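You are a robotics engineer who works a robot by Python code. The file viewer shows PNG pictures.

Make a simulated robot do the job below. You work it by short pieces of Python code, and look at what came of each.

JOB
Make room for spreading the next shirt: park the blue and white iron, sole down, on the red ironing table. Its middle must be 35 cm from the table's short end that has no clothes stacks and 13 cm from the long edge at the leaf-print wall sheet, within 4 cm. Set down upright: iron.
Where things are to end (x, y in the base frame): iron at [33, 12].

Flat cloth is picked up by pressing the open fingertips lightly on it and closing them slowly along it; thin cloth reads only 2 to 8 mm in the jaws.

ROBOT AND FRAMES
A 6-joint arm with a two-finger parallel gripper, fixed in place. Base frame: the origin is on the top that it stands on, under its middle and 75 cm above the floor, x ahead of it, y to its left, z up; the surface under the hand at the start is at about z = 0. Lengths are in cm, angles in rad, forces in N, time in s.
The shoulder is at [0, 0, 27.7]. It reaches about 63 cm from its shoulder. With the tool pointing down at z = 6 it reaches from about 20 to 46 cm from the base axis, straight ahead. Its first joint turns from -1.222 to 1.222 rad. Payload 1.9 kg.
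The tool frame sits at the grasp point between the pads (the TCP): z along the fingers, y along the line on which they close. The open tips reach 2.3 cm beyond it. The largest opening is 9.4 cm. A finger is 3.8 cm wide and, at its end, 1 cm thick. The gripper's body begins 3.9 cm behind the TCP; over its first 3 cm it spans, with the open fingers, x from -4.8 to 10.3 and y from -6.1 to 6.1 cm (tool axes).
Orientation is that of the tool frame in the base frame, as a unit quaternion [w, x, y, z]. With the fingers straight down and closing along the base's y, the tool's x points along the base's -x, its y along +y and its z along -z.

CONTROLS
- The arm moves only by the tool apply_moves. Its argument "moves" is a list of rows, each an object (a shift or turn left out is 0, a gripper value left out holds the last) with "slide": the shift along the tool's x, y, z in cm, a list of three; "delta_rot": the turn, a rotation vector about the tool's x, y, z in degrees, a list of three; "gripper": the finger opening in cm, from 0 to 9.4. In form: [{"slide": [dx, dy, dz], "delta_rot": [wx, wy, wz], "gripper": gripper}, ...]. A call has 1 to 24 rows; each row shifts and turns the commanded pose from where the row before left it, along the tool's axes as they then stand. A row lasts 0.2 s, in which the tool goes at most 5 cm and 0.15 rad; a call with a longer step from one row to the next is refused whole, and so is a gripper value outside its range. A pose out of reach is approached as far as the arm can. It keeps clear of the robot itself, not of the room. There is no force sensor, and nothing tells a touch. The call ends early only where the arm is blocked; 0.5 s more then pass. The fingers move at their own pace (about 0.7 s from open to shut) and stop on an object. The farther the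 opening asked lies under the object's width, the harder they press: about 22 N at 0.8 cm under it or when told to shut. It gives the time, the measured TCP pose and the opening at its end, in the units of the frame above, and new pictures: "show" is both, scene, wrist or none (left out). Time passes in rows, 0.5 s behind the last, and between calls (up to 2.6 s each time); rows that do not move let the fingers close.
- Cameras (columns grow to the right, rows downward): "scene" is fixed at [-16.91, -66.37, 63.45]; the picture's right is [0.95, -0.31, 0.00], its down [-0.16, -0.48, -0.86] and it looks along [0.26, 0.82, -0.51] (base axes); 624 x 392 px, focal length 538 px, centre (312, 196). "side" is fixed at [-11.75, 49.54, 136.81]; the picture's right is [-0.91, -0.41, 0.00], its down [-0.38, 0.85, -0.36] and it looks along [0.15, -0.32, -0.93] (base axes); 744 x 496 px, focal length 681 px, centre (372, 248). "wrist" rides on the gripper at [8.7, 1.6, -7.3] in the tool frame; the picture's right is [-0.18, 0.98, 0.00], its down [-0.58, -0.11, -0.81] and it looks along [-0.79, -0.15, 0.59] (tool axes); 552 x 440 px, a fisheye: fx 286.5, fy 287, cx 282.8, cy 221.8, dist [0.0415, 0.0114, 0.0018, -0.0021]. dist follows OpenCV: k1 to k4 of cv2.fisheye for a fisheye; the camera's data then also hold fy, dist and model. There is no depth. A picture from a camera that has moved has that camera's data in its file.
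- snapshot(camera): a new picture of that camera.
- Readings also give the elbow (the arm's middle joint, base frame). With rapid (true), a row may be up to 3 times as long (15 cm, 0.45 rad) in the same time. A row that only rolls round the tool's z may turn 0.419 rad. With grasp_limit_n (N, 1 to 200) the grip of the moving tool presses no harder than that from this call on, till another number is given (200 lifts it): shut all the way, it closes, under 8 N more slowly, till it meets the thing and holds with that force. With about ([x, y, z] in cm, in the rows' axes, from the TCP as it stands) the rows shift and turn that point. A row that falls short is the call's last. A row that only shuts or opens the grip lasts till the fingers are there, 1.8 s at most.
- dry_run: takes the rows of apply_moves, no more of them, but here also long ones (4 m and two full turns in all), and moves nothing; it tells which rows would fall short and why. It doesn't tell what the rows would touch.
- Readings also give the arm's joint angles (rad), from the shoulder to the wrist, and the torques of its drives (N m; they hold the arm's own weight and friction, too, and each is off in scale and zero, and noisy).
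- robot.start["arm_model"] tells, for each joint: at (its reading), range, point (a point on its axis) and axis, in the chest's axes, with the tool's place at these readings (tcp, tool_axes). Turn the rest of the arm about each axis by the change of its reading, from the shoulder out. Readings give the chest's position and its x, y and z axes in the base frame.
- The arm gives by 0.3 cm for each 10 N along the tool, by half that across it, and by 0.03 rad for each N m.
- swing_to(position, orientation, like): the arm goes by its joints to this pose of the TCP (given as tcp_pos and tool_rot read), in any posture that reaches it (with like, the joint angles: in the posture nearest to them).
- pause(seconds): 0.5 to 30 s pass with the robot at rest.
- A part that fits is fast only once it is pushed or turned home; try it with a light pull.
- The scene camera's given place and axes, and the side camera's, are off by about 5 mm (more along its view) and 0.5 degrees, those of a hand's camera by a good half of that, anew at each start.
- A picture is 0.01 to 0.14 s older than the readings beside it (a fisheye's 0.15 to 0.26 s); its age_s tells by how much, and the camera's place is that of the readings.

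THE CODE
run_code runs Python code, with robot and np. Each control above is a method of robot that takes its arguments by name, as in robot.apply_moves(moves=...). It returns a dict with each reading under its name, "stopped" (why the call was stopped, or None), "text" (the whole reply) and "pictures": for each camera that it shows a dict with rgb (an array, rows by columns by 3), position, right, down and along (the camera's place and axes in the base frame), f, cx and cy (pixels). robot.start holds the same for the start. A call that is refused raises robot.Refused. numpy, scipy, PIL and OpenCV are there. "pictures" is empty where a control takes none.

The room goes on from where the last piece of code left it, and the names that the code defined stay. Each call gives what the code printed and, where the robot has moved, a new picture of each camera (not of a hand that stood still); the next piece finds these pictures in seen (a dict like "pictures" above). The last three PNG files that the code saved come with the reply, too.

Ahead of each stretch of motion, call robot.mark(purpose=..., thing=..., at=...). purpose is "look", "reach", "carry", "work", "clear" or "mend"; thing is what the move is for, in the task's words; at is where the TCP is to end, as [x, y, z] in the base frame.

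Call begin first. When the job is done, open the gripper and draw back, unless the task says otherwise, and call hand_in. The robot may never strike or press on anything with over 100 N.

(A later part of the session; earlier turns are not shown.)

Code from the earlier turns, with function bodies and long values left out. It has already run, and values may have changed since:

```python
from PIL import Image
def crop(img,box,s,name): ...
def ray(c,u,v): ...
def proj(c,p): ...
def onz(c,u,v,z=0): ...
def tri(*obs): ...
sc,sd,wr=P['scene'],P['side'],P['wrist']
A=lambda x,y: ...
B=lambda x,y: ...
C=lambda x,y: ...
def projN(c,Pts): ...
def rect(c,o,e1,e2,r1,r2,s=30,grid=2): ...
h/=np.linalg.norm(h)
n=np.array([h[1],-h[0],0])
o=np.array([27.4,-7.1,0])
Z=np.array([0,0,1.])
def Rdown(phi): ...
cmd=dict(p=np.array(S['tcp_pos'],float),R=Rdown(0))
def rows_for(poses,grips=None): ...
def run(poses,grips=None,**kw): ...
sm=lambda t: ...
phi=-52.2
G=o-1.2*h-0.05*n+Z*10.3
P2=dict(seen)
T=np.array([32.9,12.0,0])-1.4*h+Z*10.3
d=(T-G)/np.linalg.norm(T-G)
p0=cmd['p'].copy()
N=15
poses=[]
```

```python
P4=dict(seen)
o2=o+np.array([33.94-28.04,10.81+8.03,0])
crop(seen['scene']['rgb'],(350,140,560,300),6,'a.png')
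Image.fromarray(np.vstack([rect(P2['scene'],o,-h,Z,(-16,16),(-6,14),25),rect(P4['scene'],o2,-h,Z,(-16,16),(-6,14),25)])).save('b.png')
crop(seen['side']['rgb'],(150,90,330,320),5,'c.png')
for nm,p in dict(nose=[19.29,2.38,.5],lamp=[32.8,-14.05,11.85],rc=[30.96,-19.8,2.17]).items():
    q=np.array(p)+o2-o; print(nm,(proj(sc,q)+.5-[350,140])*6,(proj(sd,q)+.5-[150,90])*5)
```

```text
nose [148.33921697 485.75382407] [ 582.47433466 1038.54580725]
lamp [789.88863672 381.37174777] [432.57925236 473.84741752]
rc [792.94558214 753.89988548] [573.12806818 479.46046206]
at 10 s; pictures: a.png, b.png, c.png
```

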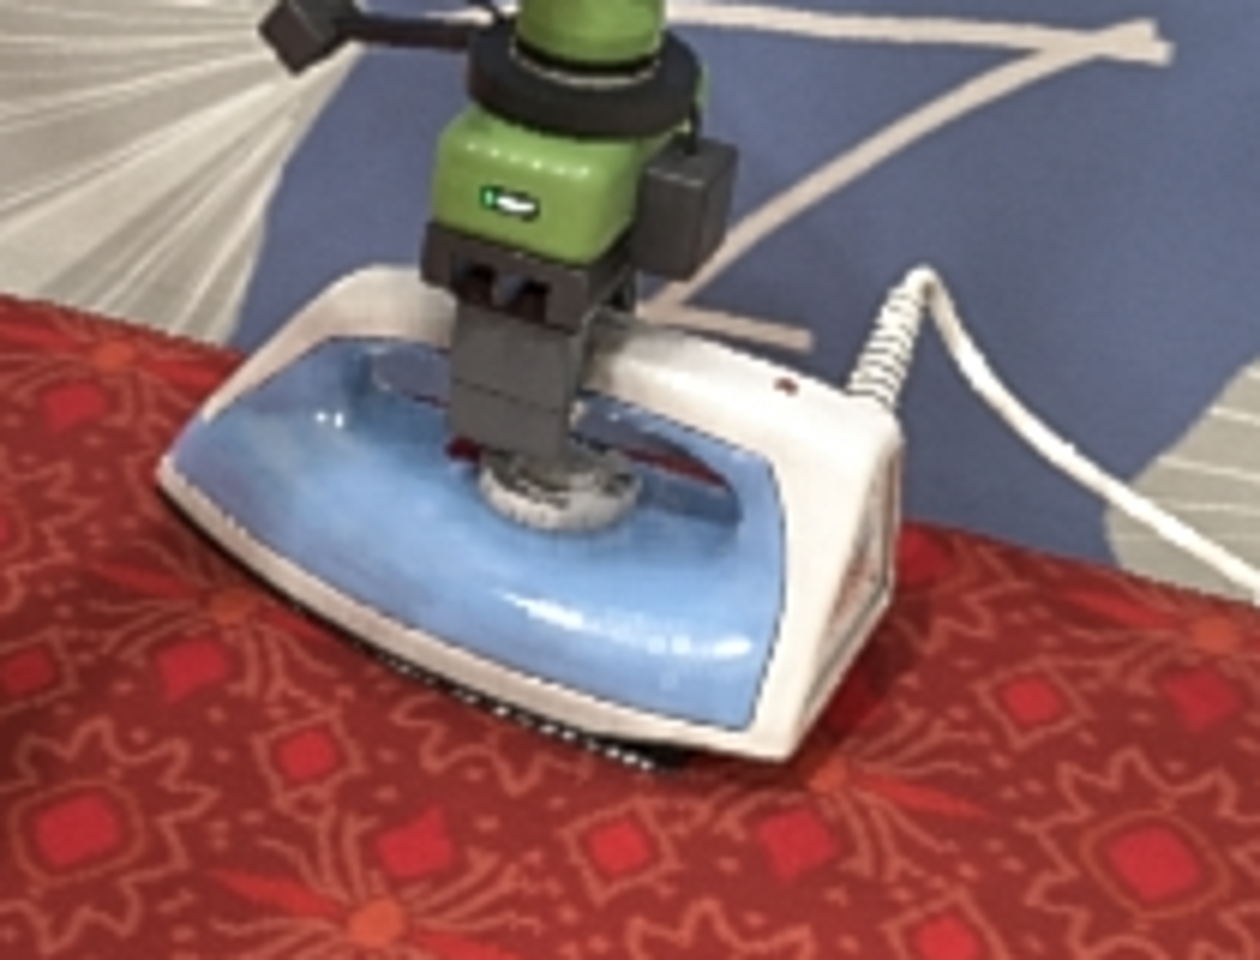

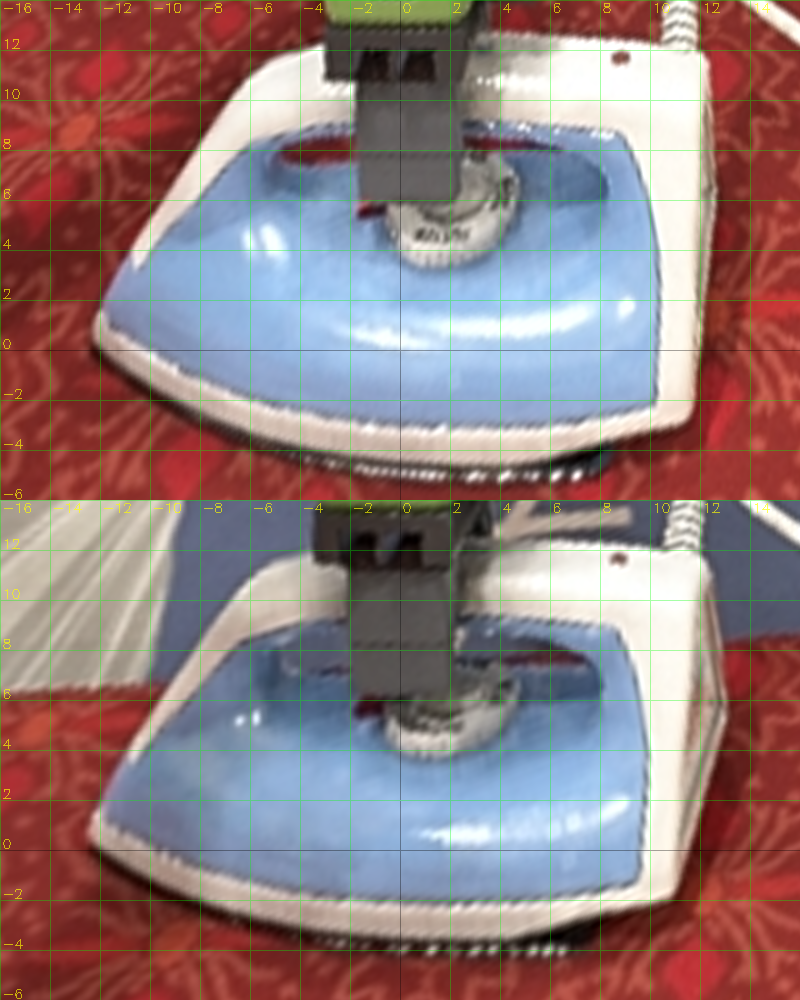

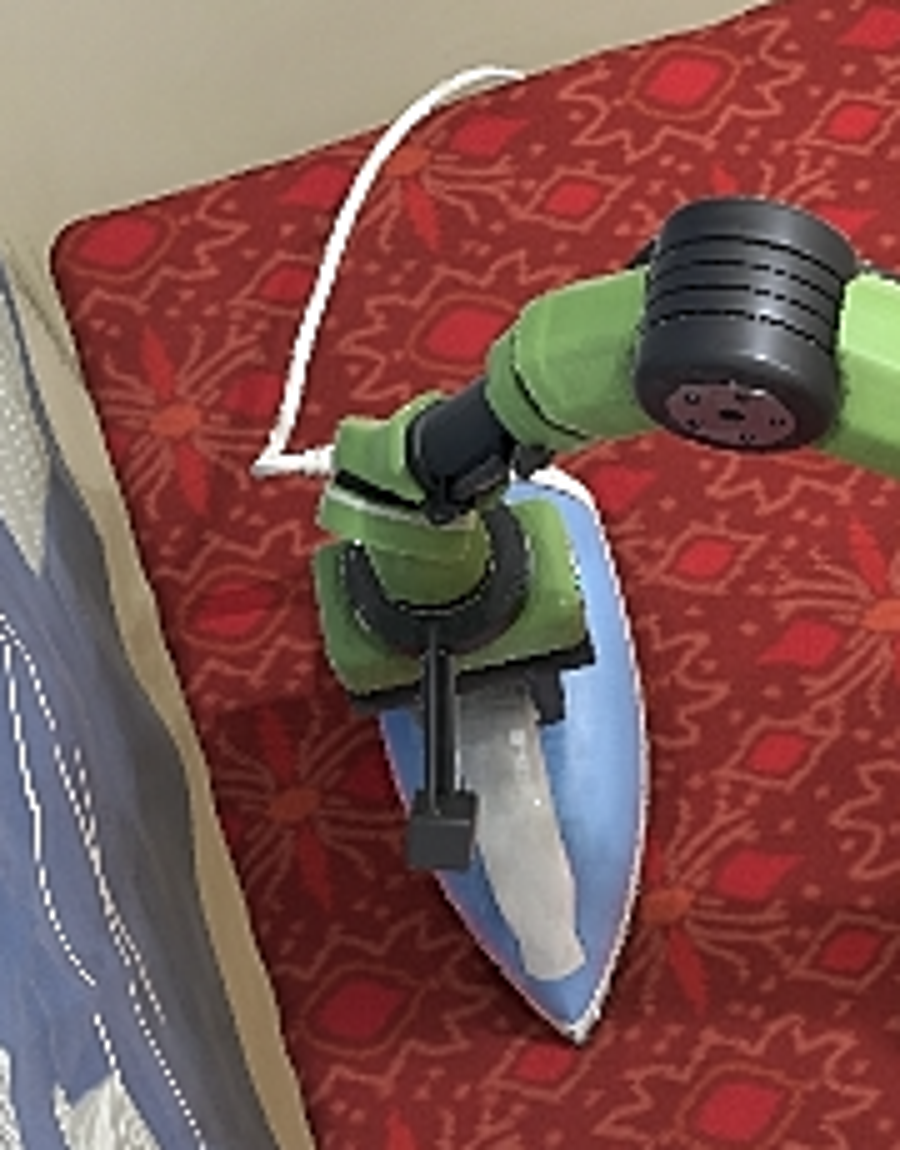

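```python
q=cmd['p'].copy(); q[2]-=0.15
up=q+np.array([-1.5,-1.3,14.5])
robot.mark(purpose='clear',thing='iron',at=[float(x) for x in up])
poses=[(q,Rdown(phi))]*2; grips=[0,7.0]
N=7
for i in range(1,N+1):
    a=sm(i/N); b=sm(max(0,(i-3)/4))
    poses.append((q+np.array([-1.5*b,-1.3*b,14.5*a]),Rdown(phi))); grips.append(min(9.4,7+0.8*i))
r=run(poses,grips)
```

```text
time: 13.8
tcp_pos: [32.25, 9.69, 24.44]
tool_rot: [0.001, 0.438, 0.899, 0.001]
finger_gap: 9.38
joint angles: [-0.291, 0.517, 0.0, 1.567, -0.342, 1.243, 0.855]
joint torques: [-0.06, -5.94, -0.03, -3.17, -0.06, 0.12, -0.06]
elbow: [14.15, 4.29, 48.96]
joints allow a turn about the tool's z of: [2.094, -3.84]
chest position: [-0.04, -0.06, 27.65]
chest axes: [[1.0, 0.0, 0.0], [0.0, 1.0, 0.0], [0.0, 0.0, 1.0]]
at 14 s; pictures: scene, wrist, side
```

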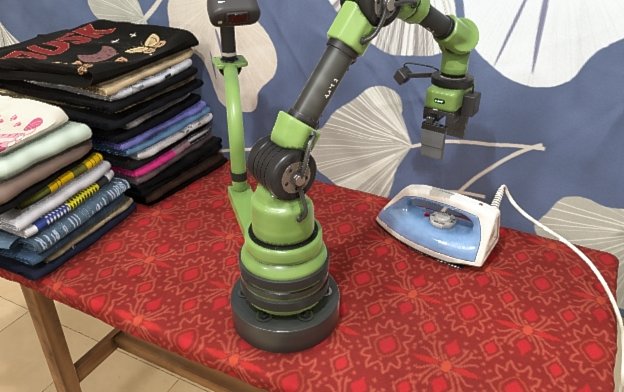

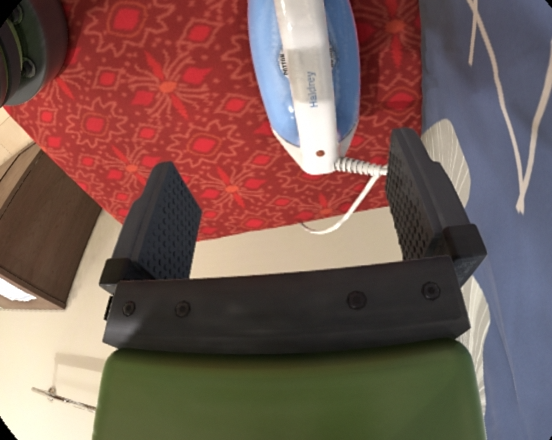

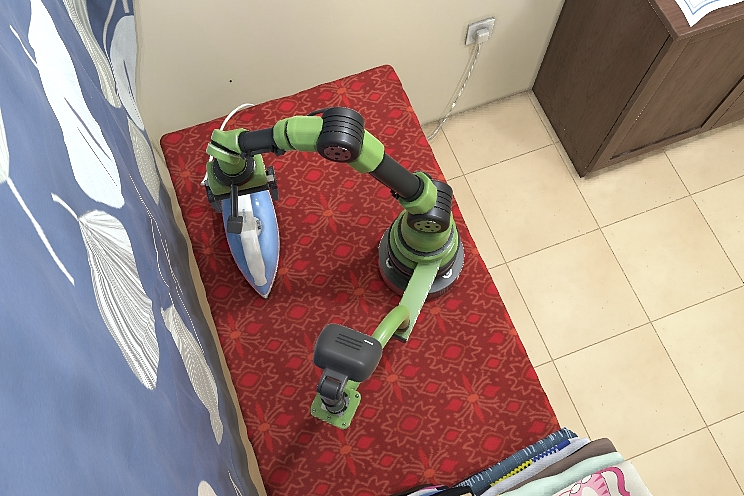

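```python
F=dict(seen)
lamp=tri((F['wrist'],320,153),(F['scene'],350+786/6-.5,140+385/6-.5)); nose=tri((F['scene'],350+158/6-.5,140+482/6-.5),(F['side'],150+580/5-.5,90+1042/5-.5))
print(lamp,nose)
ax=(nose[0]-lamp[0])*[1,1,0]; ax/=np.linalg.norm(ax); mid=lamp[0]*[1,1,0]+ax*9.05; print('mid',mid)
def dist(a,b,p):
    e=(b-a)/np.linalg.norm(b-a); return abs(np.cross(e,p-a)[2])
print('short end',dist(onz(wr,200,140),onz(wr,340,211),mid),dist(onz(sd,175,131),onz(sd,380,66),mid))
print('long edge',dist(onz(sc,610,254),onz(sc,370,190),mid),dist(onz(sd,163,148),onz(sd,262,485),mid))
crop(F['scene']['rgb'],(350,140,560,300),6,'a.png')
```

```text
(array([38.66,  4.59, 11.99]), [0.24, 0.24]) (array([25.41, 21.34,  0.48]), [0.19, 0.19])
mid [33.04535219 11.68776232  0.        ]
short end 34.70288565192099 33.27754266256464
long edge 13.03161598573207 12.698763883700888
at 14 s; pictures: a.png
```

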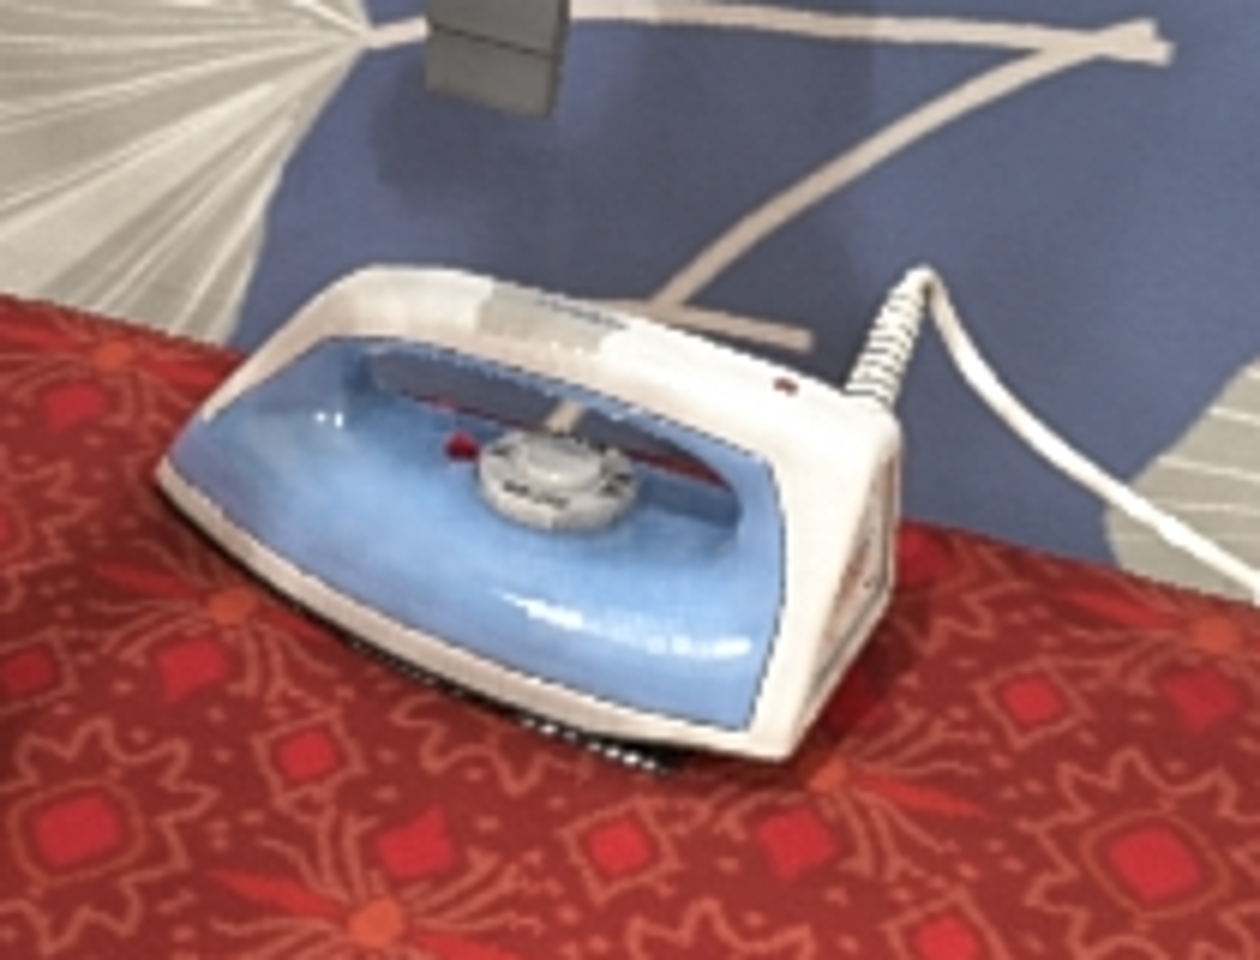

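Request:
hand_in()

```text
Handed in.
```

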